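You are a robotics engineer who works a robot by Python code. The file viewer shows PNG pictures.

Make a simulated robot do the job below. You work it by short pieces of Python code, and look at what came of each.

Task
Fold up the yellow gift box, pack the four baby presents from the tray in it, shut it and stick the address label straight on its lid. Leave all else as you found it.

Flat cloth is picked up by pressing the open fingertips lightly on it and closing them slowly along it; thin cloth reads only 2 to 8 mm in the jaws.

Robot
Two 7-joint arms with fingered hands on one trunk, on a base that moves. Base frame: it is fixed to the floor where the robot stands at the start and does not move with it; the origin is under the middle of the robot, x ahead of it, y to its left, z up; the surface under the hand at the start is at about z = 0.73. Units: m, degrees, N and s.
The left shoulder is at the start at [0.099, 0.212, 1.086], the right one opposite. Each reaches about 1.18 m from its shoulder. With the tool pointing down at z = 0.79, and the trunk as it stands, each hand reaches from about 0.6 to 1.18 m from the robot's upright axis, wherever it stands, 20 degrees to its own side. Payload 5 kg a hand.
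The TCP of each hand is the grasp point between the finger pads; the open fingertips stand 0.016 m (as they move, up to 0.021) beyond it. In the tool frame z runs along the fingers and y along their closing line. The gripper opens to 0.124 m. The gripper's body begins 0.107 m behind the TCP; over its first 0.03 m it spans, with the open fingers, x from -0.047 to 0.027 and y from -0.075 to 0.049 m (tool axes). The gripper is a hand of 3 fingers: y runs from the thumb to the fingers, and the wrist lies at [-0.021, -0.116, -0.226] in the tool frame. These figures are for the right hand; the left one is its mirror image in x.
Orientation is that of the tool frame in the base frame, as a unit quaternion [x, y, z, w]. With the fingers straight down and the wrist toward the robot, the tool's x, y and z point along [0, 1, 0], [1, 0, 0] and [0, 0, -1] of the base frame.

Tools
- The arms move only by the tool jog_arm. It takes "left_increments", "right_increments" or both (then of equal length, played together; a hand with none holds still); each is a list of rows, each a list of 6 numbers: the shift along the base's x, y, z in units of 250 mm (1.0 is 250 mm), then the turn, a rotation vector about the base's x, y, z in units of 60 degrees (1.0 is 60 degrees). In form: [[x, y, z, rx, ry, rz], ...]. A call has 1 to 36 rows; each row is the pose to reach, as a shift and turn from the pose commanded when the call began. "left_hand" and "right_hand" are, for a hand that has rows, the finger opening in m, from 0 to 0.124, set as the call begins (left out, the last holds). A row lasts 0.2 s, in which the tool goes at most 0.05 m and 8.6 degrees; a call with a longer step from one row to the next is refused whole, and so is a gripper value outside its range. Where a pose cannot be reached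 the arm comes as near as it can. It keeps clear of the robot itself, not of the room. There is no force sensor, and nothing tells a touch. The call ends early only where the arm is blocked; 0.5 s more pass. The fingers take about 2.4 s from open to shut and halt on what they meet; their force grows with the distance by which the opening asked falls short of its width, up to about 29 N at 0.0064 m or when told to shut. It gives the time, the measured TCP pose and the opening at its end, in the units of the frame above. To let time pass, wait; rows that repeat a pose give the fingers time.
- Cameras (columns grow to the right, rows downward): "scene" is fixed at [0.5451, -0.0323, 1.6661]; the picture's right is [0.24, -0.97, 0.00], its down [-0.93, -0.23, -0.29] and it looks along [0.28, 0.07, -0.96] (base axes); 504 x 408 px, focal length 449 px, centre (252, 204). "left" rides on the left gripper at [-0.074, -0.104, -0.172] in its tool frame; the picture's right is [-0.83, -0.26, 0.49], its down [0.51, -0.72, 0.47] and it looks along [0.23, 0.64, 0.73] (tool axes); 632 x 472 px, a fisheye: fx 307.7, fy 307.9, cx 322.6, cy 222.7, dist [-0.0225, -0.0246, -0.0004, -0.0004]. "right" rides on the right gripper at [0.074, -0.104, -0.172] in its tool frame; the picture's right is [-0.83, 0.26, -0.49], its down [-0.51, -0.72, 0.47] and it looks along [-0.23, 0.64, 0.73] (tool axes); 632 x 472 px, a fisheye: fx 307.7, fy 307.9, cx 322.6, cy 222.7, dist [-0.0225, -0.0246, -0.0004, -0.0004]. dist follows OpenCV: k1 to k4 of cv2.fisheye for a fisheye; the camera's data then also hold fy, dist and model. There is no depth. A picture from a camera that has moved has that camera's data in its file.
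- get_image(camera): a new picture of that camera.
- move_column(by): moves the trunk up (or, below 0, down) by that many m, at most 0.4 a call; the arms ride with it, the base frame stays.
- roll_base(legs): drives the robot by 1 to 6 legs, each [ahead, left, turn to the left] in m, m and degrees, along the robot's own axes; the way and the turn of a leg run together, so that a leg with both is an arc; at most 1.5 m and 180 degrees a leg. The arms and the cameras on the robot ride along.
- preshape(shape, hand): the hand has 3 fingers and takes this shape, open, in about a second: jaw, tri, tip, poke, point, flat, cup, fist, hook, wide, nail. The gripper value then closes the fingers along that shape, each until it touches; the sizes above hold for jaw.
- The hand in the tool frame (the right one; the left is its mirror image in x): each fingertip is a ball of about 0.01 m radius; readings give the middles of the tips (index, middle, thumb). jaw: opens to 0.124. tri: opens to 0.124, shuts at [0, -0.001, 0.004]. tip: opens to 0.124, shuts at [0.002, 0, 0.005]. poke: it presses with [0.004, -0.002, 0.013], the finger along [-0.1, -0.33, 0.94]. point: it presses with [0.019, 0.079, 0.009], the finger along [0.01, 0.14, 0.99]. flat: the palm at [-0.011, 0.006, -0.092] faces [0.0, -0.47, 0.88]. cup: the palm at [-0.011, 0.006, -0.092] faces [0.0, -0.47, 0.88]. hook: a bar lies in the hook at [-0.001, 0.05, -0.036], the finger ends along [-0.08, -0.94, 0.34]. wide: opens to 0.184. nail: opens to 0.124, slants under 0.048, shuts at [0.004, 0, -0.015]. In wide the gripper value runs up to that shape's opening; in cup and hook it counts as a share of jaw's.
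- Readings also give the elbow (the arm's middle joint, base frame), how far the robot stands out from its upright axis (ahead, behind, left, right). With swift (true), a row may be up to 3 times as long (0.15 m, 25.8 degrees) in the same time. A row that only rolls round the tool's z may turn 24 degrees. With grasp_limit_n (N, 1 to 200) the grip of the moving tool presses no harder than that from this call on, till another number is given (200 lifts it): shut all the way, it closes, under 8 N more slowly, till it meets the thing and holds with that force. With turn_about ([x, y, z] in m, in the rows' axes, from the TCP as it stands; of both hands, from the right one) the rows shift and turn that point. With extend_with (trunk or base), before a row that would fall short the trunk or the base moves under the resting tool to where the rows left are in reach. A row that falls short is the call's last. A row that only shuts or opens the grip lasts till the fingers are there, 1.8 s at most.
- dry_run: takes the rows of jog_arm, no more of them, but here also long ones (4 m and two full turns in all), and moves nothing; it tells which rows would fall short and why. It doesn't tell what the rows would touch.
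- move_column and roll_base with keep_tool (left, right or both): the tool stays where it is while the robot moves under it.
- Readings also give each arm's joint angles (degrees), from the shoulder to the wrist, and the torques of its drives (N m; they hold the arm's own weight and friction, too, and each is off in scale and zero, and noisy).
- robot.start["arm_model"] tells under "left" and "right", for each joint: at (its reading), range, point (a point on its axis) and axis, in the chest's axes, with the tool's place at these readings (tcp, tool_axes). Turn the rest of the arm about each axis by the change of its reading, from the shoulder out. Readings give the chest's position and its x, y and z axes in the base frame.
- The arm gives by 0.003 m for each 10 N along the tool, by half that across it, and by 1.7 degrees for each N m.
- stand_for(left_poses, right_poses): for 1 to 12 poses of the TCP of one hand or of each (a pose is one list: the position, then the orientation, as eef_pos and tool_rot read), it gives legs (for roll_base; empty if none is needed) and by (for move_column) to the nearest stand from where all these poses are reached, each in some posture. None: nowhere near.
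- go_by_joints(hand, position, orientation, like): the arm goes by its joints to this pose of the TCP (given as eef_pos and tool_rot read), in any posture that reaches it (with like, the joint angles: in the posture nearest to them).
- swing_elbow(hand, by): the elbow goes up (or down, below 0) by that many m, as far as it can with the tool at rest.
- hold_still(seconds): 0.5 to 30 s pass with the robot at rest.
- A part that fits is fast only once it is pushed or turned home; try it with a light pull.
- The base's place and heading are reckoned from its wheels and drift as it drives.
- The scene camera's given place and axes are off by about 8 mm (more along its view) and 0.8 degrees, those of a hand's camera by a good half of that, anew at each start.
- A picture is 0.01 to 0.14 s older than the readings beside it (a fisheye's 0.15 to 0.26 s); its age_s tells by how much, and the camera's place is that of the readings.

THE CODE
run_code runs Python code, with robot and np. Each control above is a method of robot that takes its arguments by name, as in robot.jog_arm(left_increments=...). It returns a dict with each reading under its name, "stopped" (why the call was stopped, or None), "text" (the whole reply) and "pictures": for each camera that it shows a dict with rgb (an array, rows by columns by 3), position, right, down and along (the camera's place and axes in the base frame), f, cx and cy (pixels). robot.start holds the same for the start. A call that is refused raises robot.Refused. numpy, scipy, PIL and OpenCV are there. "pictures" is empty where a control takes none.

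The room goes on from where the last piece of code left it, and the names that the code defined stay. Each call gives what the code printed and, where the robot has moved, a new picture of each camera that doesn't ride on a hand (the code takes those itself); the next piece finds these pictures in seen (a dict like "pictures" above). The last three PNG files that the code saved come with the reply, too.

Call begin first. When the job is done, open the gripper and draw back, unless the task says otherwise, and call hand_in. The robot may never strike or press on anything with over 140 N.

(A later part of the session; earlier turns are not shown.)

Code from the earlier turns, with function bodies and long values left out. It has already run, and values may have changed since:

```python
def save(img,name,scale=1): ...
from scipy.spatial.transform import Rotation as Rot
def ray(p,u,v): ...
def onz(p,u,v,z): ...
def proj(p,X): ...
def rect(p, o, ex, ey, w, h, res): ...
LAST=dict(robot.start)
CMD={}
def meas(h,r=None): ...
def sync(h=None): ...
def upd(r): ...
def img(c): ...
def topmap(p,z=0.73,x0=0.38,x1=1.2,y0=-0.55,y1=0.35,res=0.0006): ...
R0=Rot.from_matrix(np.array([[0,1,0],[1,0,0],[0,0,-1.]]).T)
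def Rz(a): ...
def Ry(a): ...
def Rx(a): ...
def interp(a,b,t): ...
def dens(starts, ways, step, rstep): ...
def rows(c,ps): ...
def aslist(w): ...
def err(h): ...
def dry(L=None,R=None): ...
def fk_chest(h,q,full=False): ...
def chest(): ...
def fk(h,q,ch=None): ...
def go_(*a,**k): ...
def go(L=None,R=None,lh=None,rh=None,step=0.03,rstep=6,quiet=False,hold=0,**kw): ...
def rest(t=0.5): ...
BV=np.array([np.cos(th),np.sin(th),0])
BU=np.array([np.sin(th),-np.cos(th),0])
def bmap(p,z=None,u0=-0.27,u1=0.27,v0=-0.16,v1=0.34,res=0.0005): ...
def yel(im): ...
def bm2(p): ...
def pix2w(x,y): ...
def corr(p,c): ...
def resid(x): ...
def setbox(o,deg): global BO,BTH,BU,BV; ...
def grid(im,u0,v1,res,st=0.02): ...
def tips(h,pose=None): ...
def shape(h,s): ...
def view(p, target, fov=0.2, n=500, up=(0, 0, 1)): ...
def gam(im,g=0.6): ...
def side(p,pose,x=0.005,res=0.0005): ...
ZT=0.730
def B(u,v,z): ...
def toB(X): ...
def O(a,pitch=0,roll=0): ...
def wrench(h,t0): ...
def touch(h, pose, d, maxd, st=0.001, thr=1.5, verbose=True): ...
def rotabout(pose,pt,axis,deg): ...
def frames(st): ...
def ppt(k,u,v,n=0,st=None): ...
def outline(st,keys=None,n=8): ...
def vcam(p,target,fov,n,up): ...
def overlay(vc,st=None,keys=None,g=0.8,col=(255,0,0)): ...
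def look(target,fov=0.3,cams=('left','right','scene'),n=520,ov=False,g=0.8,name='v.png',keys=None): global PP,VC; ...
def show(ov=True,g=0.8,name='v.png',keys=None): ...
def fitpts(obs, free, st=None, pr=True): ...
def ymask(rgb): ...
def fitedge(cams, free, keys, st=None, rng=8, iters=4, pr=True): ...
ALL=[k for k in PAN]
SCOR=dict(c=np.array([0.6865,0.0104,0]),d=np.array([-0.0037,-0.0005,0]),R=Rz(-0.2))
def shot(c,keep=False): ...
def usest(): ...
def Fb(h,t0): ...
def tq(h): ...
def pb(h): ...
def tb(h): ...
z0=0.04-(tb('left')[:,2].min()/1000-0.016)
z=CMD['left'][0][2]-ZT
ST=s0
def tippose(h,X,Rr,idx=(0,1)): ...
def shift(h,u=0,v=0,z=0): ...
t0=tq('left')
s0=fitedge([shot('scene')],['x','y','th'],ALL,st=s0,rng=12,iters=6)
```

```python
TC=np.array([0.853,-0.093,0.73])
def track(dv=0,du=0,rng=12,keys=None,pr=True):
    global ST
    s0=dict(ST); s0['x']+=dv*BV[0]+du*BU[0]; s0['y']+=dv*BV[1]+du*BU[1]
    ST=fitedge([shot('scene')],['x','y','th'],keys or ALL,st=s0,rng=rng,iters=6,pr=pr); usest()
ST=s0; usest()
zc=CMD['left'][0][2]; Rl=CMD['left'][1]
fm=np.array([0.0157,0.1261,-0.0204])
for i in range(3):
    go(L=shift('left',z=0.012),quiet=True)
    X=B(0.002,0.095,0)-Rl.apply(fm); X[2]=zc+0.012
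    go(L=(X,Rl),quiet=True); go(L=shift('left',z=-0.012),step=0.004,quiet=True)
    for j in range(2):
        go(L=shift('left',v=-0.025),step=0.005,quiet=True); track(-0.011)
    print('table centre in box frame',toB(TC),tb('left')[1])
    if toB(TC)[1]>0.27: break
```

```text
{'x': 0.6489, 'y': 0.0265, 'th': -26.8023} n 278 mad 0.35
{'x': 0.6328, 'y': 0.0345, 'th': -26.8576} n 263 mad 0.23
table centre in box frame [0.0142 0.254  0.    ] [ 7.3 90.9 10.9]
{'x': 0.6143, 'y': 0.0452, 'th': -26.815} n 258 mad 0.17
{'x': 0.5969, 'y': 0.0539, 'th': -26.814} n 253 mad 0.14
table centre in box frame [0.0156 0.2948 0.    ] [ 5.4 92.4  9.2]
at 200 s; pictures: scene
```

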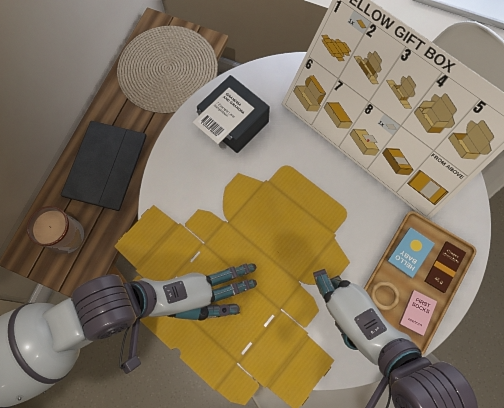

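```python
def segd(Pn,a,b):
    a=np.array(a,float);b=np.array(b,float); t=np.clip((Pn-a)@(b-a)/((b-a)@(b-a)),0,1); return np.linalg.norm(Pn-(a+t[:,None]*(b-a)),axis=1)
BRD0=np.array([1.069,0.024,0.73]); BRD1=np.array([0.880,-0.338,0.73])
def clear(h,q=None):
    f=fk(h,q if q is not None else LAST[h+'_joint angles']); J=f[2]; s=1 if h=='right' else -1
    cam=f[0]+f[1]@np.array([s*0.074,-0.104,-0.172]); mcp=f[0]+f[1]@np.array([0,0.03,-0.11])
    Pn=np.r_[np.linspace(J[1],J[3],6),np.linspace(J[3],J[5],7)[1:-1],[J[5]],np.linspace(J[5],mcp,5)[1:],[cam]]
    rad=np.r_[[0.08]*5,0.095,[0.085]*4,0.06,0.06,0.045,0.035,0.03,0.025,0.025]
    o={}
    rr=np.hypot(Pn[:,0]-TC[0],Pn[:,1]-TC[1])-0.382; dz=np.abs(Pn[:,2]-0.715)-0.015
    o['table']=(np.hypot(np.maximum(rr,0),np.maximum(dz,0))-rad).min()
    o['chair']=min((segd(Pn,a,b)-rad).min() for a,b in [((0.53,-0.44,0.78),(0.39,-0.33,0.8)),((0.39,-0.33,0.8),(0.34,-0.18,0.77)),((0.34,-0.18,0.77),(0.36,-0.08,0.5))])
    o['wall']=min((((np.array([0.4259,0.7863,0])-Pn)@np.array([0.163,0.987,0]))-rad).min(),(segd(Pn,(0.33,0.74,0.95),(0.15,0.77,0.95))-rad).min())
    up=np.array([0.886*0.12,-0.463*0.12,0.30])
    o['board']=min((segd(Pn,BRD0+up*t,BRD1+up*t)-rad).min() for t in np.linspace(0,1,6))
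    o['disp']=min((segd(Pn,(0.97,y,0.79),(1.06,y-0.05,0.79))-rad-0.04).min() for y in [0.13,0.17])
    k=min(o,key=o.get); return k,round(float(o[k]),3)
_go=go
def go(L=None,R=None,lh=None,rh=None,quiet=False,**kw):
    ok=_go(L=L,R=R,lh=lh,rh=rh,quiet=quiet,**kw)
    for h,w in [('left',L),('right',R)]:
        if w is not None:
            c=clear(h)
            if c[1]<0.04: print('NEAR',h,c)
    return ok
go(L=shift('left',z=0.05),quiet=True)
go(L=(B(-0.10,-0.16,0.08),O(-15,-10)),R=(B(0.06,0.035,0.07),O(75,0)))
shape('left','point'); shape('right','jaw')
go(R=(B(0.06,0.035,0.04),O(80,0)),rh=0.04,hold=4); print(LAST['right_fingertips'],LAST['left_fingertips'])
touch('right',(B(0.06,0.035,0.023),O(80)),[0,0,-1],0.012,0.002,2.5)
Rl=O(-8,-28)
go(L=tippose('left',B(-0.035,-0.17,0.03),Rl,(0,))); print(clear('left'),clear('right'))
look(B(0,-0.09,0.0),[0.3,0.35],cams=('left','right'),ov=True)
```

```text
l pos [0.4996 0.214  0.8086] err [ 0.4 -1.3 -1.4] [ 0.  -0.2 -0.3] gap 0.0003 q [ 32  55 -14 130  46 -58  12] elb [0.12 0.66 0.92]
r pos [ 0.602  -0.0167  0.801 ] err [ 0.9 -1.3  1. ] [-0.2  0.2  0.2] gap 0.0449 q [ 95  33 -77  97  68 -54   1] elb [ 0.23 -0.43  1.03]
NEAR left ('wall', 0.024)
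r pos [ 0.6022 -0.0153  0.7712] err [1.1 0.1 1.2] [0.  0.1 0.1] gap 0.0457 q [ 94  32 -79  94  72 -52  -7] elb [ 0.23 -0.42  1.02]
[[0.0093, 0.0333, 0.0044], [-0.0154, 0.0309, 0.0052], [0.0, -0.0318, 0.0044]] [[-0.019, 0.0777, 0.0002], [0.0134, -0.0091, -0.0687], [-0.0232, 0.037, -0.0328]]
0.0020 lag 0.2 F [ 3.7  1.7 -1.3] df 0.9 [58.9 36.2 21.2]
0.0040 lag 2.4 F [ 3.8 -0.2  0.3] df 0.9 [61.1 37.  21.4]
0.0060 lag 2.5 F [3.2 1.7 2.3] df 1.4 [60.7 36.2 19.5]
l pos [0.4167 0.216  0.722 ] err [ 1.3 -0.7 -1.7] [ 0.1  0.3 -0.2] gap 0.0003 q [  0  41  -4 133  21 -29  13] elb [-0.08  0.63  0.87]
('wall', 0.141) ('table', 0.103)
at 210 s; pictures: scene, v.png
```

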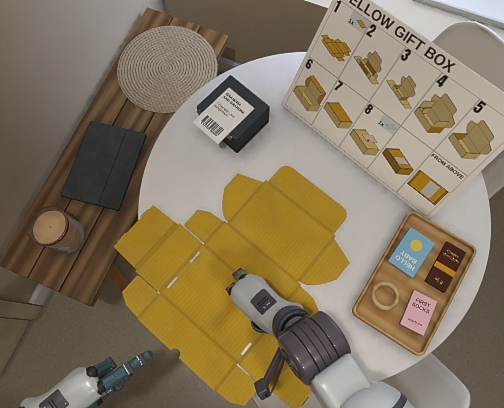

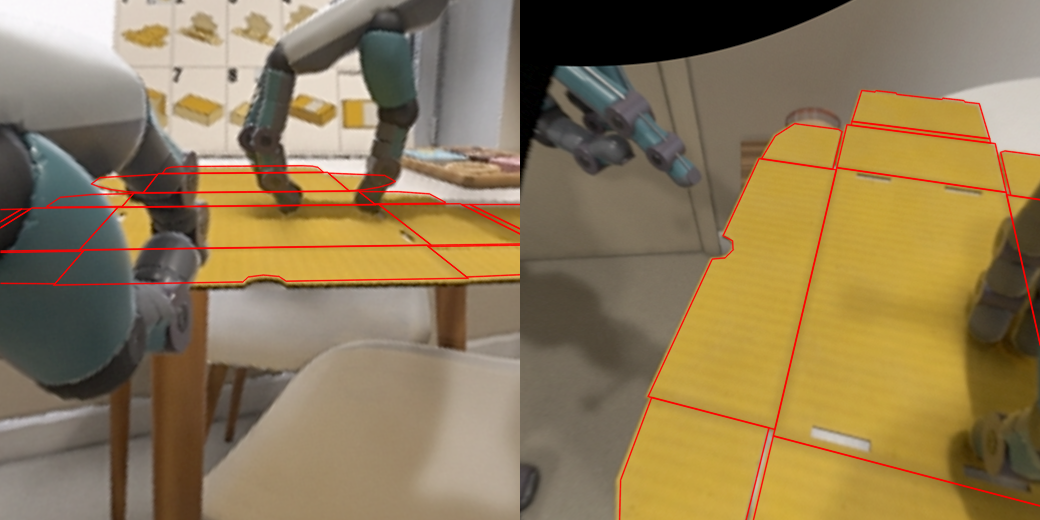

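```python
go(R=shift('right',z=-0.002),quiet=True)
FI=np.array([-0.019,0.0777,0.0002])
def tp(X,Rr,f): return (np.asarray(X)-Rr.apply(f),Rr)
def arcF(th,r=0.047,off=0.013,u=-0.035):
    t=np.radians(th); return B(u,-0.067-r*np.cos(t)-off*np.sin(t),0.001+r*np.sin(t)-off*np.cos(t))
go(L=[tp(B(-0.035,-0.16,-0.045),Rl,FI),tp(B(-0.035,-0.118,-0.042),Rl,FI)],step=0.015,quiet=True)
t0=tq('left'); tr=tq('right'); ims=[]
prev=-30
for th in [0,25,50,70]:
    go(L=[tp(arcF(a),Rl,FI) for a in np.linspace(prev,th,6)[1:]],step=0.006,quiet=True); prev=th
    print(th,Fb('left',t0),Fb('right',tr),err('left')[0].round(1),tb('left')[0])
    ims.append(gam(view(shot('right'),B(-0.02,-0.09,0.02),0.25,400),0.8))
save(np.hstack(ims),'v.png')
```

```text
0 [ 1.5 -1.9 -1.5] [ 3.2 -0.6  4.5] [-0.4 -0.3 -1.7] [ -34.8 -115.3  -14.2]
25 [ 0.6 -2.5 -2.4] [ 3.5 -2.5  9.9] [ 0.2  0.2 -2.1] [ -35.5 -116.1    6.5]
50 [ 1.7 -2.2 -3.9] [ 2.2  0.  11. ] [-0.   0.2 -1.6] [ -35.4 -108.4   26.5]
70 [ 0.1 -8.8 -0.8] [ 3.2 -0.3  9.1] [ 0.3  0.  -1. ] [-34.1 -95.7  39.1]
at 219 s; pictures: scene, v.png
```

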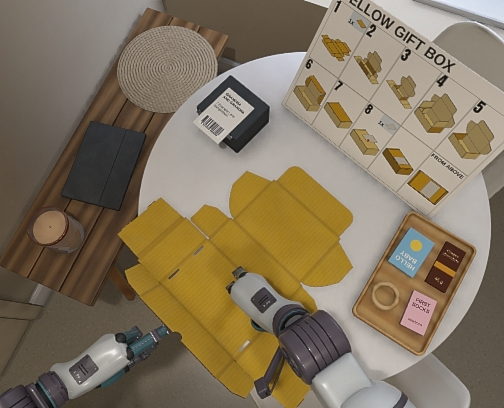

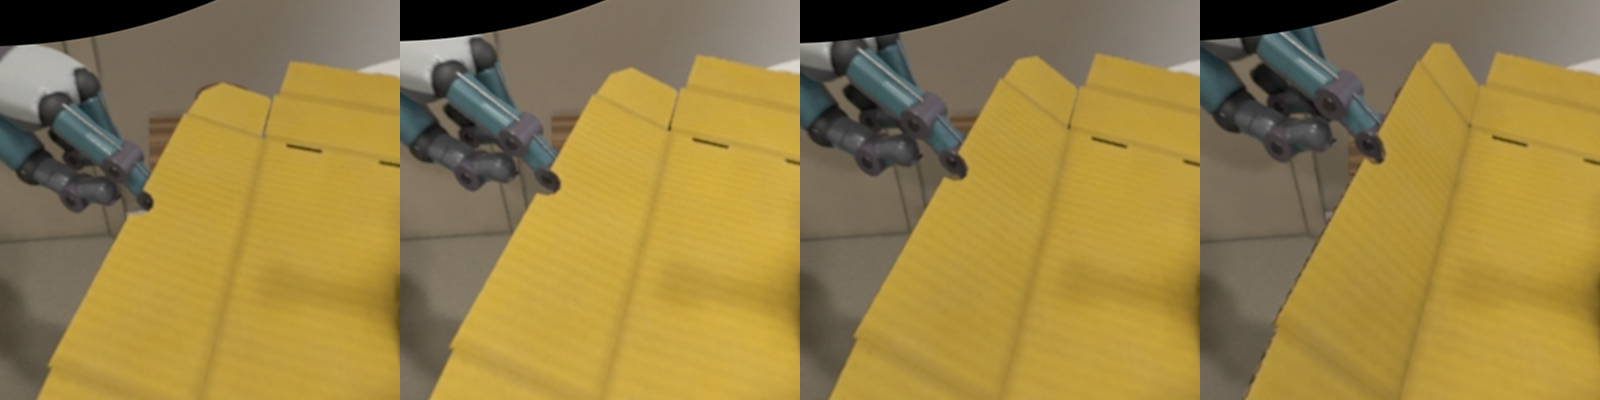

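```python
look(B(0,-0.03,0.02),[0.35,0.4,0.6])
s=dict(ST); s['F']=55; s['rx']=-4; s['z']=0.736
s=fitedge([PP['scene']],['x','y','th'],['lid','tuck','wL','wR'],st=s,rng=12,iters=5)
ST=s; show()
```

```text
{'x': 0.6098, 'y': 0.0532, 'th': -30.4769} n 111 mad 0.45
at 219 s; pictures: v.png
```

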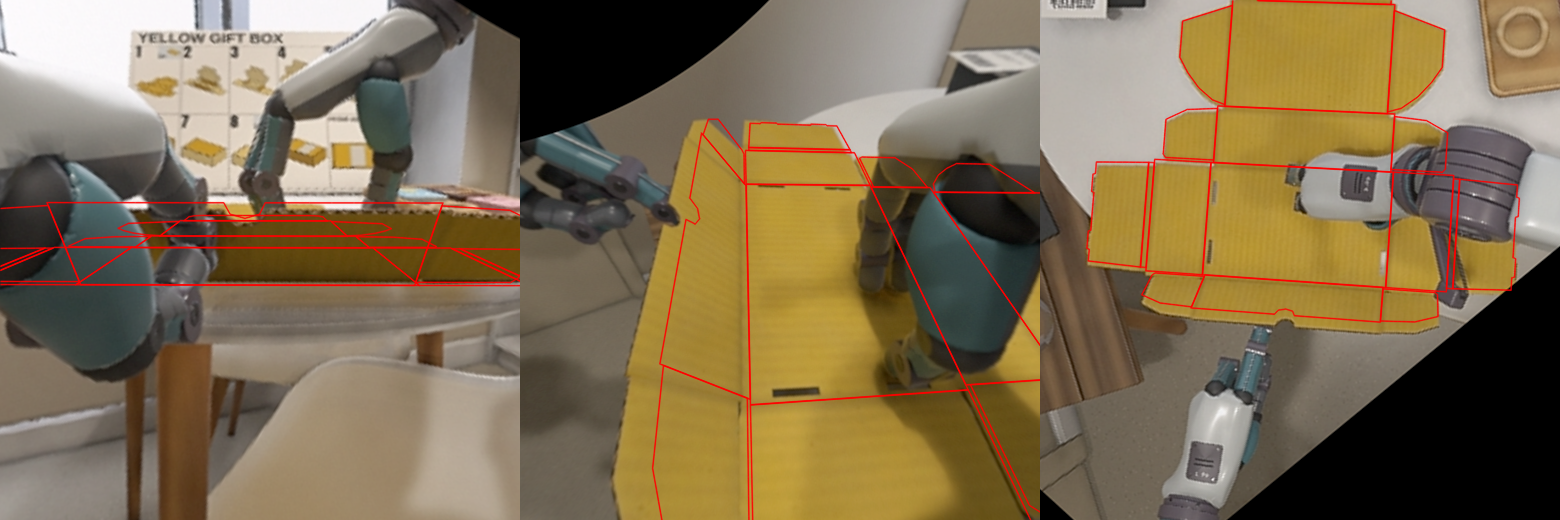

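```python
go(L=[tp(arcF(a),Rl,FI) for a in np.linspace(70,30,5)[1:]]+[tp(B(-0.035,-0.16,-0.01),Rl,FI)],step=0.008,quiet=True)
rest(1.0)
look(B(0,-0.03,0.02),[0.35,0.4,0.6])
ST.update(rx=0,z=0.7313,F=15)
ST=fitedge([PP['scene']],['x','y','th'],['lid','tuck','wL','wR','eKL','IL'],rng=10,iters=5)
show()
```

```text
{'x': 0.6045, 'y': 0.0539, 'th': -30.5049} n 152 mad 0.14
at 224 s; pictures: scene, v.png
```

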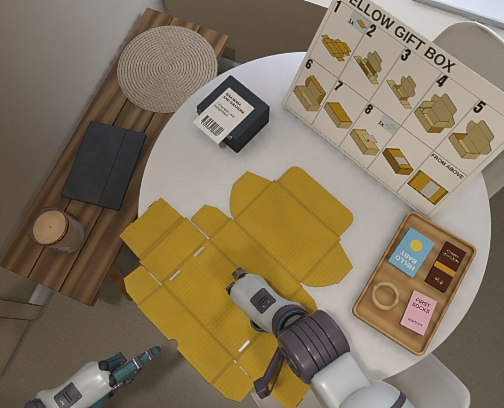

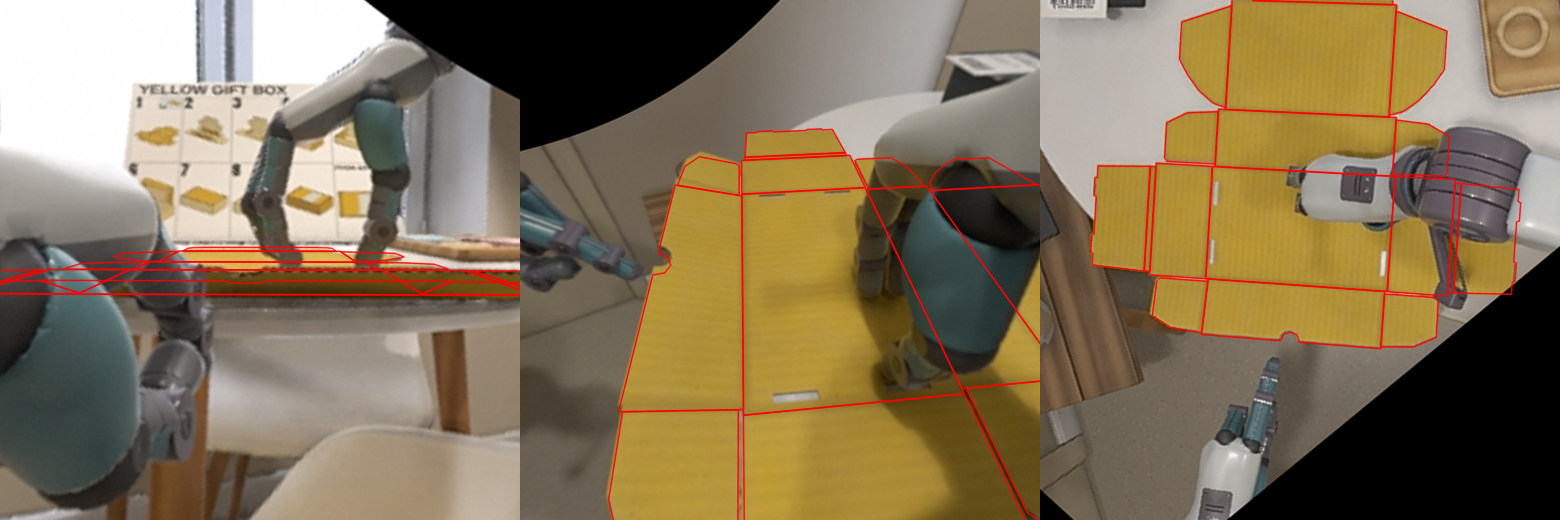

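```python
usest(); ST['F']=17
def press(h,pose,depth=0.008):
    # pose: TCP where the tips just touch
    k='L' if h=='left' else 'R'
    go(**{k:(pose[0]+[0,0,0.004],pose[1])},quiet=True,step=0.015); t0=tq(h)
    go(**{k:(pose[0]-[0,0,depth],pose[1])},quiet=True,step=0.003); print('press',h,Fb(h,t0),'lag',err(h)[0].round(1),'tips',tb(h).tolist())
    return t0
go(R=shift('right',z=0.025),quiet=True)
go(R=(B(0.0,0.015,0.04),O(82)),rh=0.07,hold=3,quiet=True)
tr=press('right',(B(0.0,0.015,0.0195),O(82)),0.011)
def arcF(th,r=0.051,off=0.014,u=-0.03):
    t=np.radians(th); return B(u,-0.067-r*np.cos(t)-off*np.sin(t),0.001+r*np.sin(t)-off*np.cos(t))
Rl=O(-5,-28)
go(L=[tp(B(-0.03,-0.16,-0.025),Rl,FI),tp(B(-0.03,-0.122,-0.022),Rl,FI)],step=0.015,quiet=True)
t0=tq('left'); ims=[]
prev=-5
for th in [40,65,90,105]:
    go(L=[tp(arcF(a),Rl,FI) for a in np.linspace(prev,th,6)[1:]],step=0.006,quiet=True); prev=th
    print(th,Fb('left',t0),Fb('right',tr),err('left')[0].round(1),tb('left')[0])
    s=dict(ST,F=th); ims.append(overlay(vcam(shot('right'),B(-0.05,-0.07,0.02),0.25,400,(0,0,1)),s,['base','F']))
save(np.hstack(ims),'v.png')
```

```text
press right [ 1.2 -0.  16.1] lag [ 0.7 -0.1 10.3] tips [[-44.8, 13.8, 13.8], [-41.4, 37.1, 13.8], [45.4, 9.0, 14.9]]
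40 [ 0.7 -6.1 -0.6] [ 4.  -0.3 16.9] [-1.2 -0.7 -1.3] [ -28.  -115.9   20.8]
65 [ 1.  -8.7 -2. ] [-2.2  1.1 13.6] [-1.2 -1.4 -1.6] [ -28.5 -103.9   37.9]
90 [  1.1 -14.6   0.5] [ 2.3  0.1 16.9] [-1.2 -0.9  0. ] [-28.8 -80.9  53.4]
105 [  2.1 -17.3   3.2] [ 2.   1.1 16.7] [-0.8  0.9  1.2] [-29.8 -67.8  55.3]
at 237 s; pictures: scene, v.png
```

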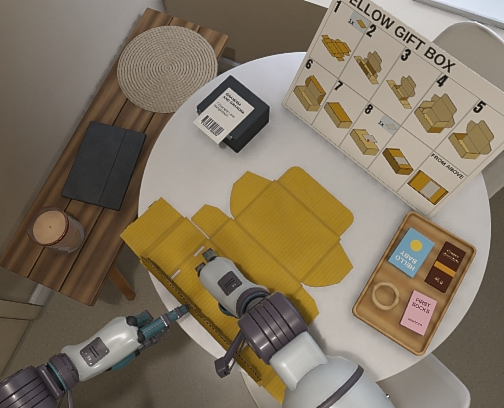

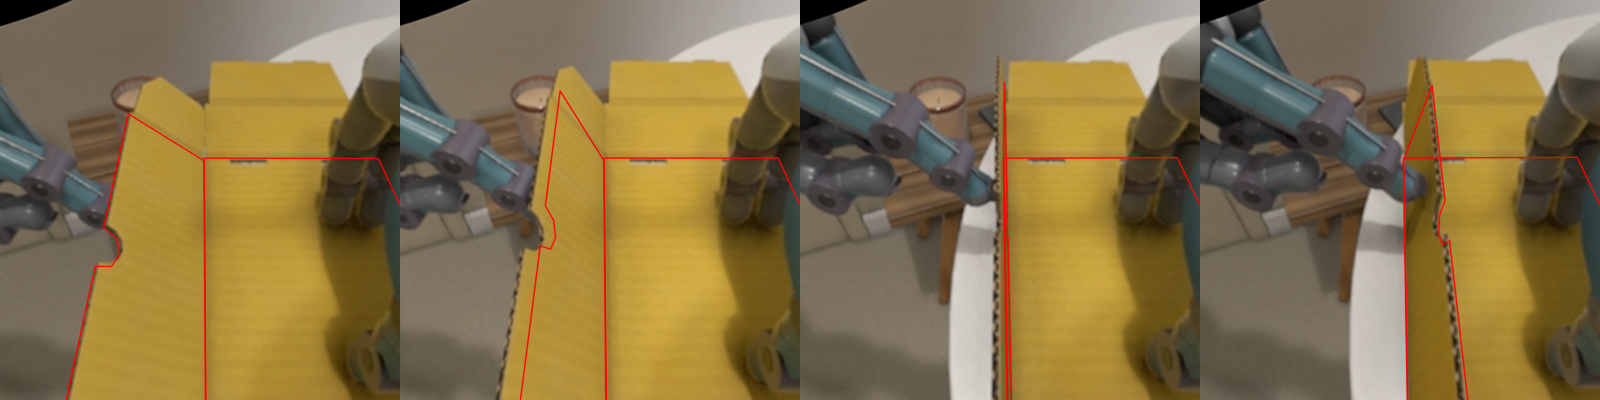

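```python
go(L=[tp(arcF(a),Rl,FI) for a in np.linspace(105,127,5)[1:]],step=0.006,quiet=True); print(err('left')[0].round(1))
ims=[overlay(vcam(shot('right'),B(-0.0,-0.07,0.02),0.25,500,(0,0,1)),dict(ST,F=125),['base','F'])]
go(L=[tp(arcF(a),Rl,FI) for a in np.linspace(127,70,8)[1:]]+[tp(B(-0.03,-0.14,0.05),Rl,FI)],step=0.008,quiet=True)
ims.append(overlay(vcam(shot('right'),B(-0.0,-0.07,0.02),0.25,500,(0,0,1)),dict(ST,F=90),['base','F']))
rest(10)
ims.append(overlay(vcam(shot('right'),B(-0.0,-0.07,0.02),0.25,500,(0,0,1)),dict(ST,F=90),['base','F']))
save(np.hstack(ims),'v.png')
```

```text
[-1.1  0.   1.2]
at 252 s; pictures: scene, v.png
```

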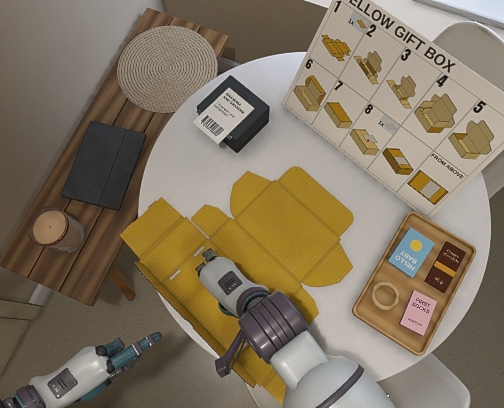

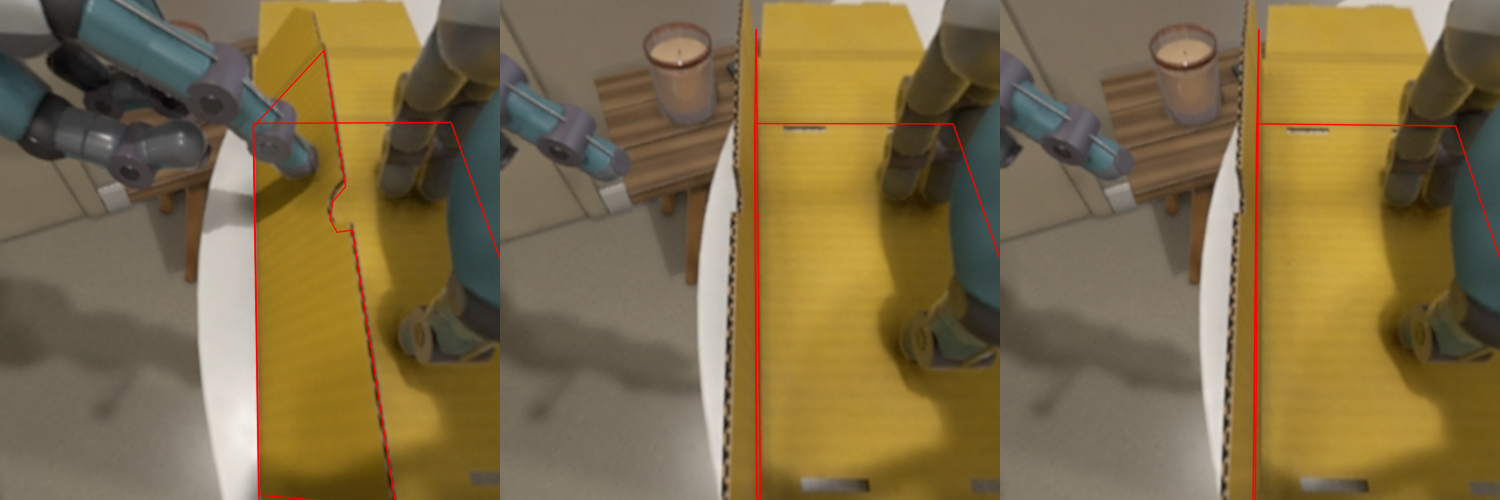

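```python
go(L=[tp(arcF(a),Rl,FI) for a in np.linspace(75,137,12)],step=0.007,quiet=True); print(err('left')[0].round(1))
ims=[overlay(vcam(shot('right'),B(-0.0,-0.07,0.02),0.25,500,(0,0,1)),dict(ST,F=135),['base','F'])]
go(L=[tp(arcF(a),Rl,FI) for a in np.linspace(137,80,8)[1:]]+[tp(B(-0.03,-0.13,0.06),Rl,FI)],step=0.008,quiet=True)
ims.append(overlay(vcam(shot('right'),B(-0.0,-0.07,0.02),0.25,500,(0,0,1)),dict(ST,F=90),['base','F']))
save(np.hstack(ims),'v.png')
```

```text
[-0.8 -0.1  1. ]
at 259 s; pictures: scene, v.png
```

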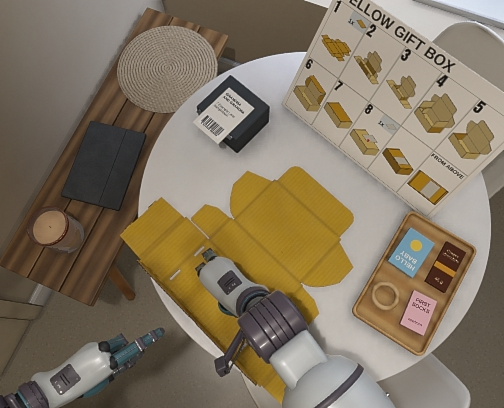

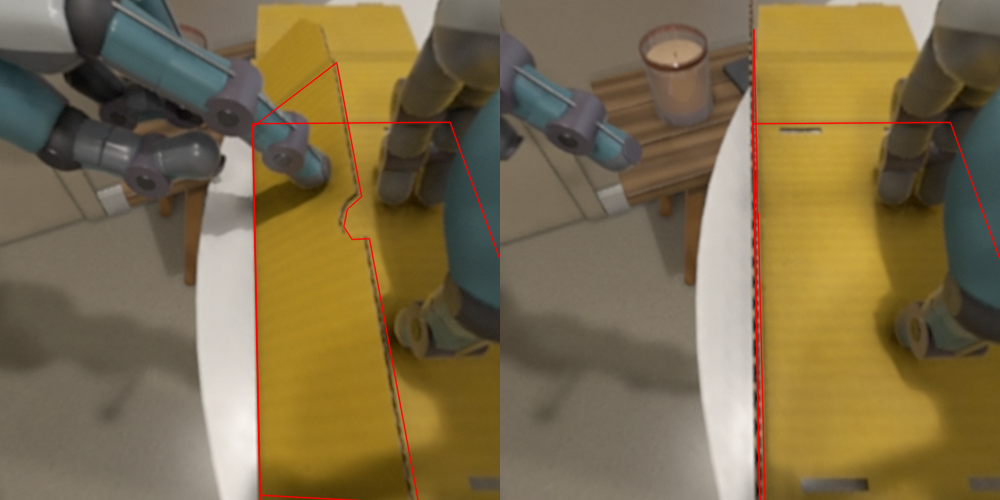

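```python
ST['F']=89
go(R=shift('right',z=0.03),quiet=True,step=0.01)
go(R=(B(0.045,0.10,0.045),O(100,-2,10)),rh=0.06)
tr=press('right',(B(0.045,0.10,0.020),O(100,-2,10)),0.012)
go(L=(B(-0.04,-0.17,0.10),O(0,-25)))
shape('left','jaw')
go(L=(B(-0.045,-0.085,0.11),O(0,-12)),lh=0.05,hold=5); print(clear('left'),clear('right'),LAST['left_fingertips'])
track(keys=['lid','tuck','wL','wR','eKL','IL'],rng=6)
look(B(-0.03,-0.03,0.05),[0.3,0.35,0.6],ov=True)
```

```text
r pos [ 0.6693 -0.0359  0.7764] err [ 1.5 -0.2  1.4] [0.2 0.  0.1] gap 0.0599 q [ 95  22 -72  66 100 -66 -46] elb [ 0.28 -0.36  1.02]
press right [ 2.9 -1.9 21. ] lag [ 1.8  0.4 12.6] tips [[6.1, 85.4, 18.6], [2.7, 108.3, 15.5], [85.0, 108.0, 15.8]]
l pos [0.4785 0.1738 0.8283] err [ 0.1 -0.8 -1.7] [ 0.1 -0.2 -0.1] gap 0.1187 q [ 20  39  -7 139  22 -55  19] elb [0.03 0.59 0.82]
l pos [0.5541 0.1356 0.8392] err [-0.  -0.2 -0.8] [-0.  -0.  -0.2] gap 0.0502 q [ 44  36 -18 127  29 -75  19] elb [0.17 0.53 0.83]
('wall', 0.17) ('table', 0.105) [[-0.0081, 0.0339, 0.0059], [0.0154, 0.0349, 0.005], [0.0004, -0.0352, 0.0039]]
{'x': 0.6049, 'y': 0.0534, 'th': -30.6547} n 122 mad 0.09
at 269 s; pictures: scene, v.png
```

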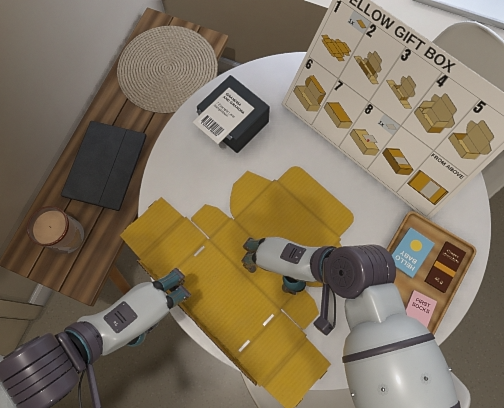

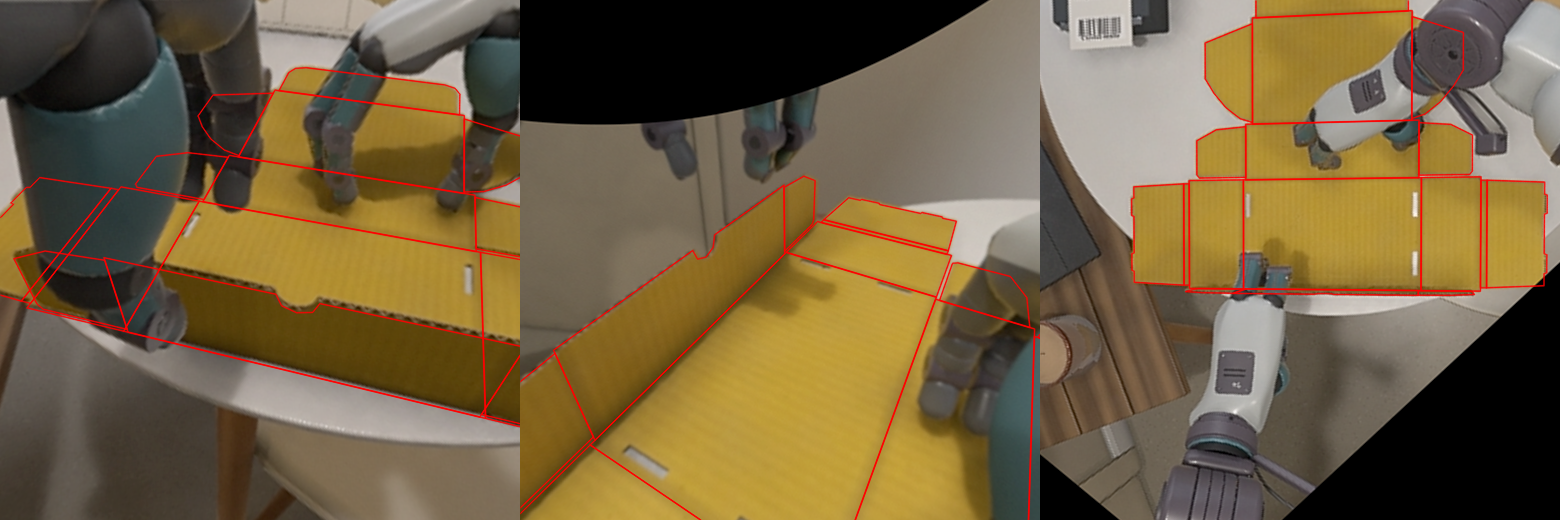

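```python
go(L=(B(-0.045,-0.068,0.047),O(0,-6)),step=0.015,quiet=True)
go(lh=0.0,grasp_limit_n=12,hold=5); print(LAST['left_fingertips'])
p0=CMD['left']; hK=B(0,0.067,0.001)
def swing(a,k=0.8):
    P_=rotabout(p0,hK,-BU,a); return (P_[0],Rot.from_rotvec(-BU*np.radians(a*k))*p0[1])
print(dry(L=[swing(a) for a in range(10,71,10)]))
go(L=[swing(a) for a in np.linspace(0,25,8)[1:]],step=0.006); print(Fb('right',tr))
def tilted(a):
    s=dict(ST); s['rx']=-a; s['K']=a; c=rotabout((B(0,0,0.0013),R0),hK,-BU,a)[0]; s.update(x=c[0],y=c[1],z=c[2]); return s
look(B(0,0.03,0.05),[0.35,0.35,0.6]); S_=ST; ST=tilted(25); show(); ST=S_
```

```text
l pos [0.5697 0.1258 0.7761] err [ 0.3 -1.  -0.9] [-0.2 -0.3 -0.2] gap 0.0001 q [ 45  34 -22 120  28 -75  17] elb [0.18 0.51 0.82]
[[-0.009, 0.0062, 0.0059], [0.0157, 0.0074, 0.0046], [-0.0002, -0.012, 0.0035]]
every row is in reach
left fingertips at the last pose, as now bent (base frame): [[0.679, 0.051, 0.865], [0.692, 0.072, 0.864], [0.675, 0.064, 0.88]]
l pos [0.5972 0.1109 0.8289] err [ 0.2  0.5 -0.8] [-0.   0.1 -0.1] gap 0.0001 q [  64   28  -27  108   38 -100   17] elb [0.3  0.44 0.86]
[ 3.8 -0.1 20.8]
at 277 s; pictures: scene, v.png
```

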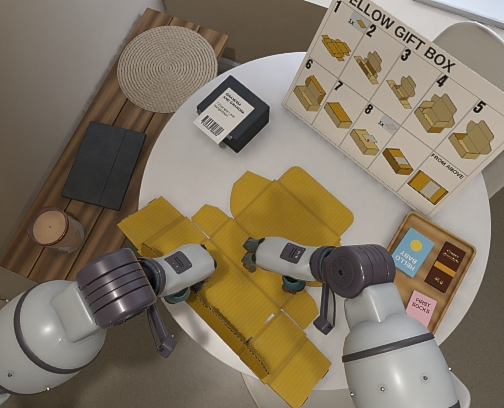

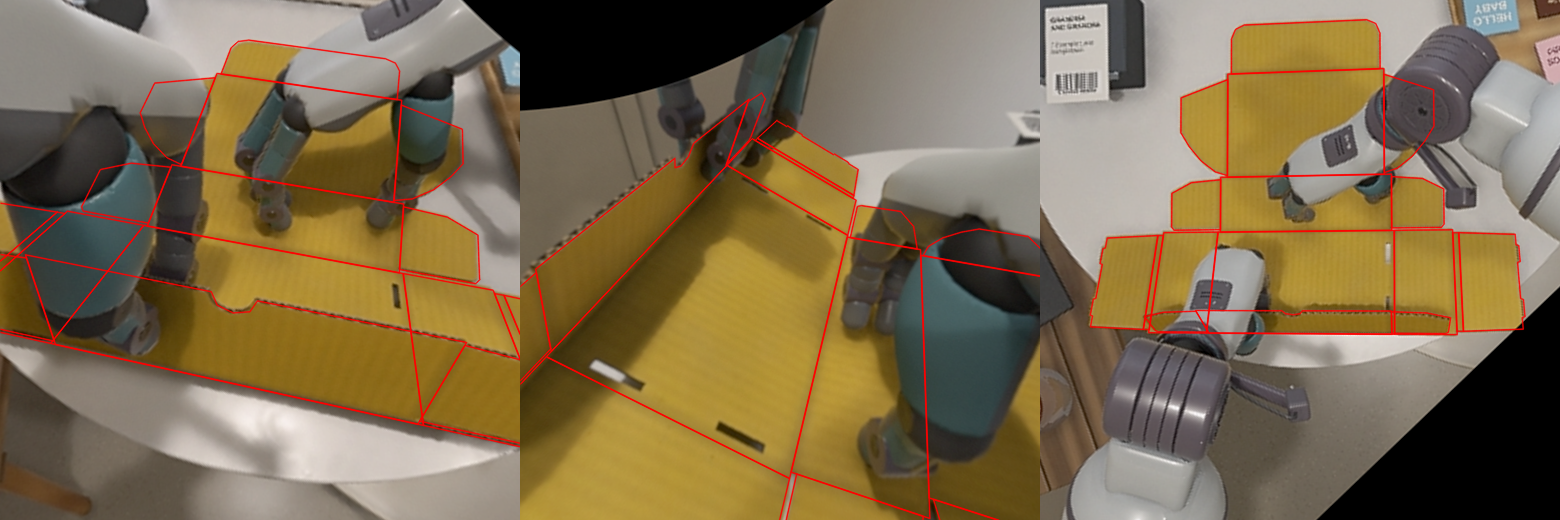

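```python
go(L=[swing(a) for a in np.linspace(25,50,8)[1:]],step=0.006); print(Fb('right',tr))
go(L=[swing(a) for a in np.linspace(50,62,5)[1:]],step=0.005); print(Fb('right',tr))
look(B(0,0.06,0.08),[0.35,0.35,0.6]); S_=ST; ST=tilted(62); show(); ST=S_
```

```text
l pos [0.642  0.0837 0.8632] err [ 0.8 -0.5 -0.8] [ 0.4  0.  -0.1] gap 0.0001 q [  87   28  -49   85   56 -106   22] elb [0.4  0.41 0.99]
[ 5.1  0.5 21.5]
l pos [0.666  0.0685 0.8716] err [ 0.1 -1.  -0.2] [ 0.3  0.  -0.3] gap 0.0001 q [  98   25  -62   70   68 -106   21] elb [0.44 0.37 1.05]
[ 4.4 -0.6 22. ]
at 282 s; pictures: scene, v.png
```

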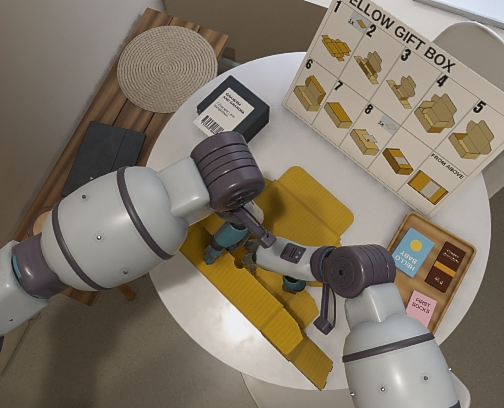

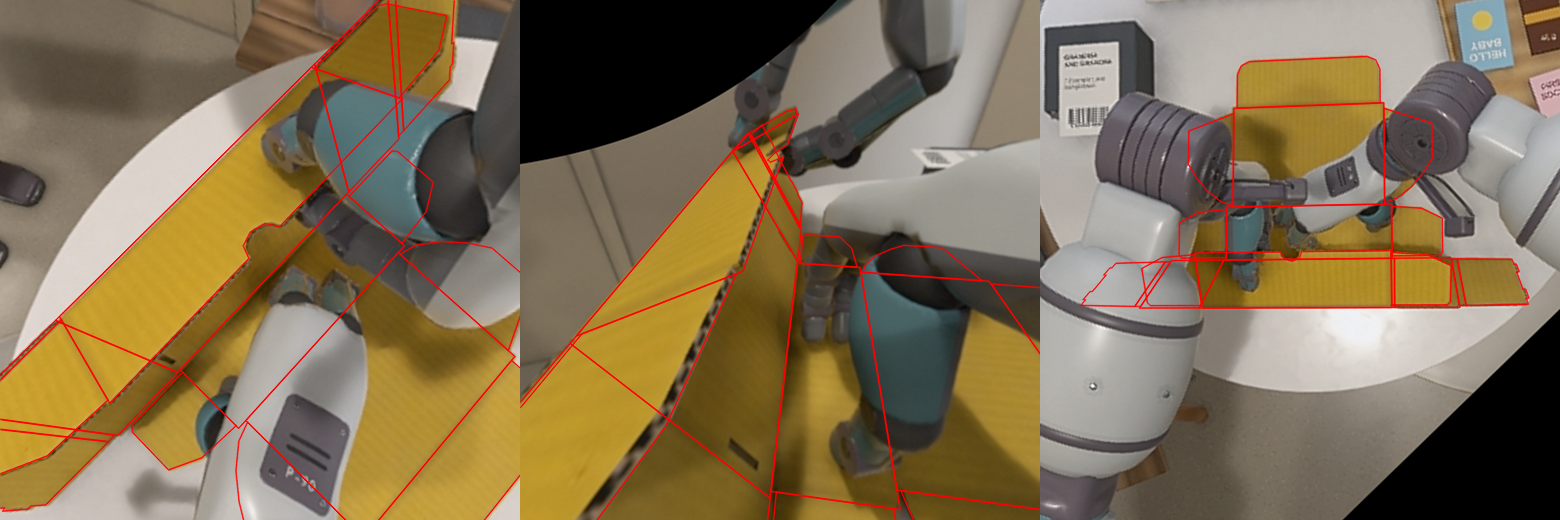

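```python
go(L=[swing(a) for a in [64,66]],step=0.004,quiet=True); print(Fb('right',tr))
go(L=[swing(a) for a in np.linspace(66,34,10)[1:]],step=0.007,quiet=True)
go(R=shift('right',z=0.03),step=0.008,quiet=True)
go(R=[(B(0.14,0.13,0.10),O(95,-2,10)),(B(0.27,0.08,0.12),O(75,0,0))])
go(L=[swing(a) for a in np.linspace(34,0,10)[1:]],step=0.006)
ST['K']=32
look(B(0,0.08,0.05),[0.5,0.5,0.6],ov=True)
```

```text
[ 3.9  0.3 21.3]
r pos [ 0.5379 -0.2194  0.8511] err [1.8 0.3 1.1] [ 0.   0.1 -0.1] gap 0.0602 q [ 93  55 -71 106  81 -54 -11] elb [ 0.09 -0.55  1.08]
l pos [0.5737 0.1259 0.7754] err [ 4.3 -0.9 -1.6] [ 0.  -0.1 -0.2] gap 0.0001 q [ 71  56 -60 120  32 -59  46] elb [0.27 0.62 0.99]
at 296 s; pictures: scene, v.png
```

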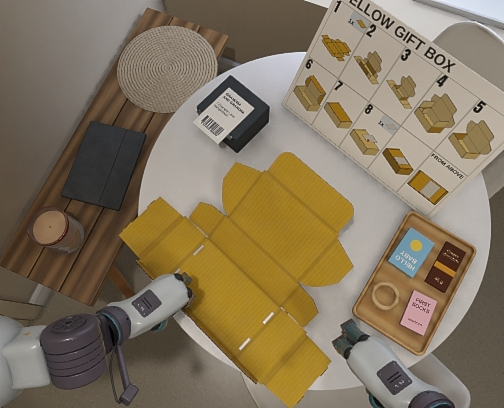

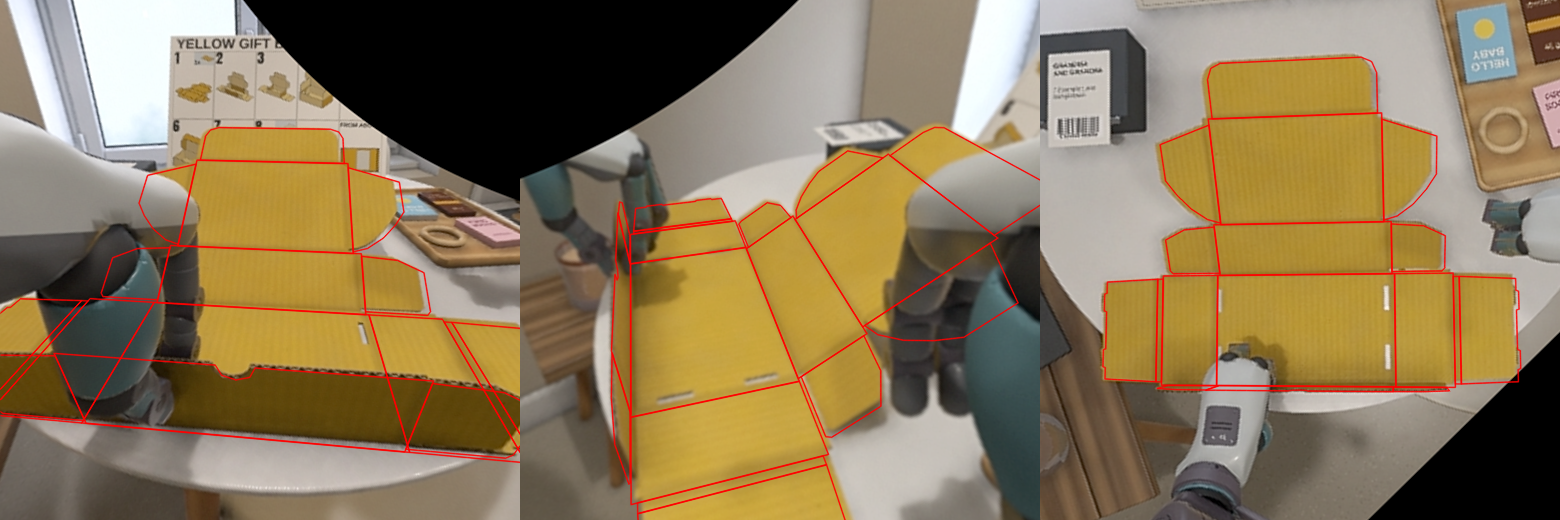

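```python
go(lh=0.05,hold=5,quiet=True)
go(L=shift('left',z=0.08,v=0.01),quiet=True)
go(L=(B(-0.10,0.0,0.19),O(-20,5)),R=(B(0.25,0.06,0.19),O(45,0,0)))
s0=fitedge([shot('scene')],['x','y','th','K'],ALL,rng=5)
ST=s0; usest()
r=upd(robot.roll_base(legs=[[0,0,17],[0,-0.09,0],[0.095,0,0]])); sync(); print(LAST['robot x, y, heading'],r['stopped'])
r=upd(robot.move_column(by=-0.06)); sync(); print(clear('left'),clear('right'),pb('left'),pb('right'))
```

```text
l pos [0.6557 0.1382 0.9182] err [-0.2 -1.2 -1.8] [ 0.1  0.4 -0.1] gap 0.0506 q [ 92  51 -59 103  72 -71   8] elb [0.36 0.57 1.07]
r pos [ 0.5301 -0.1924  0.9199] err [ 1.  -0.1 -0.1] [ 0.2  0.1 -0.1] gap 0.0602 q [ 98  55 -70 118  58 -67  37] elb [ 0.1  -0.55  1.1 ]
{'x': 0.6066, 'y': 0.0565, 'th': -29.7963, 'K': 29.3977} n 245 mad 0.3
[-0.0269, 0.0196, 5.0] None
('wall', 0.071) ('chair', 0.089) [-255.7  -23.5  129.2] [ 63.2 134.6 131.6]
at 307 s; pictures: scene
```

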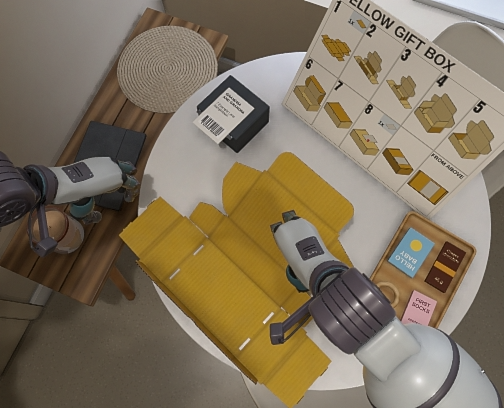

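```python
go(L=(B(-0.14,0.05,0.17),O(-30,8)),R=(B(0.20,0.05,0.17),O(45,8)))
rest()
def regscene(free=('x','y','th'),keys=None,apply=True):
    global SCOR,ST
    pl,pr_,ps=shot('left'),shot('right'),shot('scene')
    keys=keys or ALL
    sh=fitedge([pl,pr_],list(free),keys,rng=14,iters=7)
    fitedge([pl],['x','y','th'],keys,st=sh,rng=5); fitedge([pr_],['x','y','th'],keys,st=sh,rng=5)
    ss=fitedge([ps],['x','y','th'],keys,st=sh,rng=8,iters=5)
    if apply:
        Q=Rz(sh['th']-ss['th']); a=np.array([ss['x'],ss['y'],0]); b=np.array([sh['x'],sh['y'],0])
        c2=b+Q.apply(SCOR['c']+SCOR['d']-a)
        SCOR=dict(c=SCOR['c'],d=c2-SCOR['c'],R=Q*SCOR['R']); ST=sh; usest(); print(SCOR['d'],SCOR['R'].as_rotvec(degrees=True))
regscene(('x','y','th','K','lid','F'))
look(B(0,0.08,0.03),[0.5,0.5,0.6],ov=True)
```

```text
l pos [0.7189 0.1513 0.9   ] err [-0.6 -1.9  0. ] [0.2 0.  0. ] gap 0.0506 q [ 92  31 -45  99  71 -90 -13] elb [0.4  0.49 0.94]
r pos [ 0.5504 -0.1447  0.898 ] err [-0.2 -2.8 -2. ] [0.3 0.1 0.3] gap 0.0602 q [ 75  59 -36 138  58 -96  50] elb [ 0.31 -0.56  0.97]
{'x': 0.606, 'y': 0.061, 'th': -29.726, 'K': 21.537, 'lid': 17.6073, 'F': 91.81} n 459 mad 0.37
{'x': 0.6063, 'y': 0.0617, 'th': -29.7749} n 221 mad 0.32
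{'x': 0.6056, 'y': 0.0609, 'th': -29.6196} n 223 mad 0.21
{'x': 0.6029, 'y': 0.0587, 'th': -29.9152} n 195 mad 0.68
[-0.0004  0.0021  0.    ] [ 0.      0.     -0.0108]
at 310 s; pictures: scene, v.png
```

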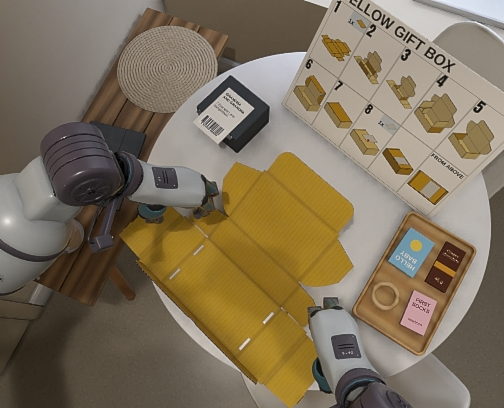

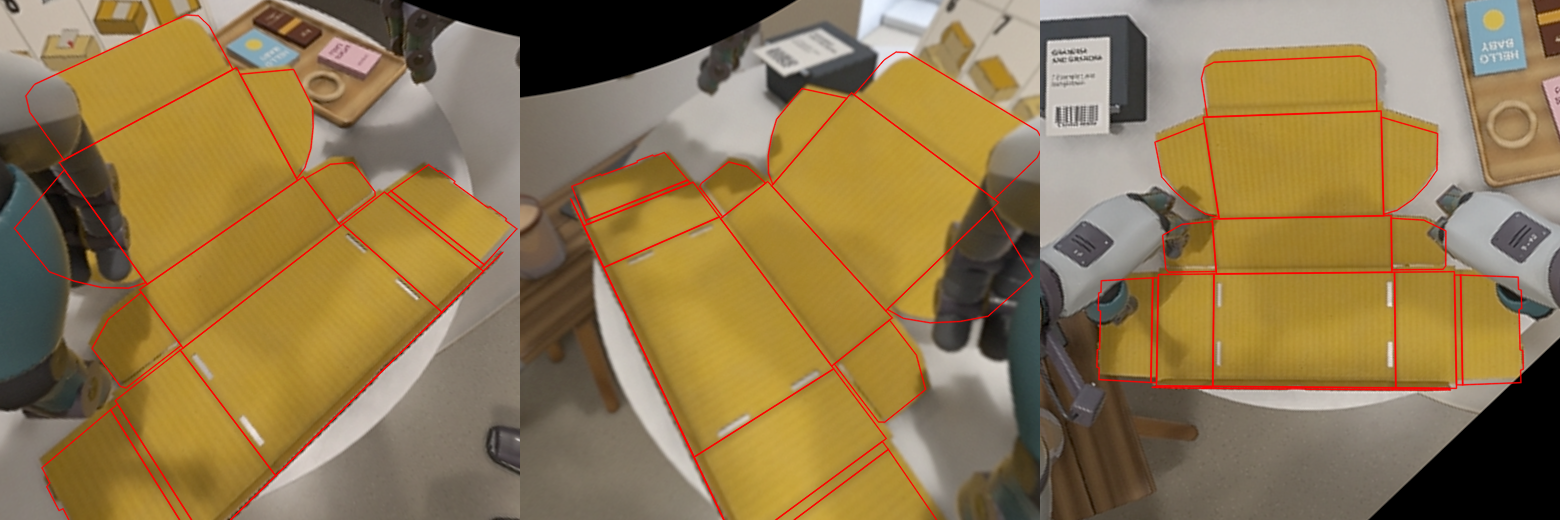

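```python
ST.update(K=30,lid=0,F=89,x=0.609,y=0.059)
for c in ['left','right','scene']:
    fitedge([PP[c]],['x','y','th','K'],ALL,rng=7,iters=6)
    fitedge([PP[c]],['x','y','th'],['SL','SR','IL','IR'],rng=7,iters=6)
s=fitedge([PP['left'],PP['right']],['x','y','th','K','rx','z'],ALL,rng=7,iters=6)
S_=ST; ST=s; show(); ST=S_
```

```text
{'x': 0.6076, 'y': 0.0605, 'th': -28.8215, 'K': 32.925} n 143 mad 0.59
{'x': 0.61, 'y': 0.0551, 'th': -29.9111} n 47 mad 0.22
{'x': 0.6089, 'y': 0.0581, 'th': -29.71, 'K': 31.5726} n 166 mad 0.69
{'x': 0.6102, 'y': 0.0584, 'th': -29.5828} n 66 mad 0.2
{'x': 0.6094, 'y': 0.0587, 'th': -29.5693, 'K': 29.3233} n 212 mad 0.27
{'x': 0.6117, 'y': 0.0583, 'th': -29.7365} n 48 mad 0.69
{'x': 0.6051, 'y': 0.0582, 'th': -29.7762, 'K': 32.0143, 'rx': -2.58, 'z': 0.7426} n 463 mad 0.49
at 310 s; pictures: v.png
```

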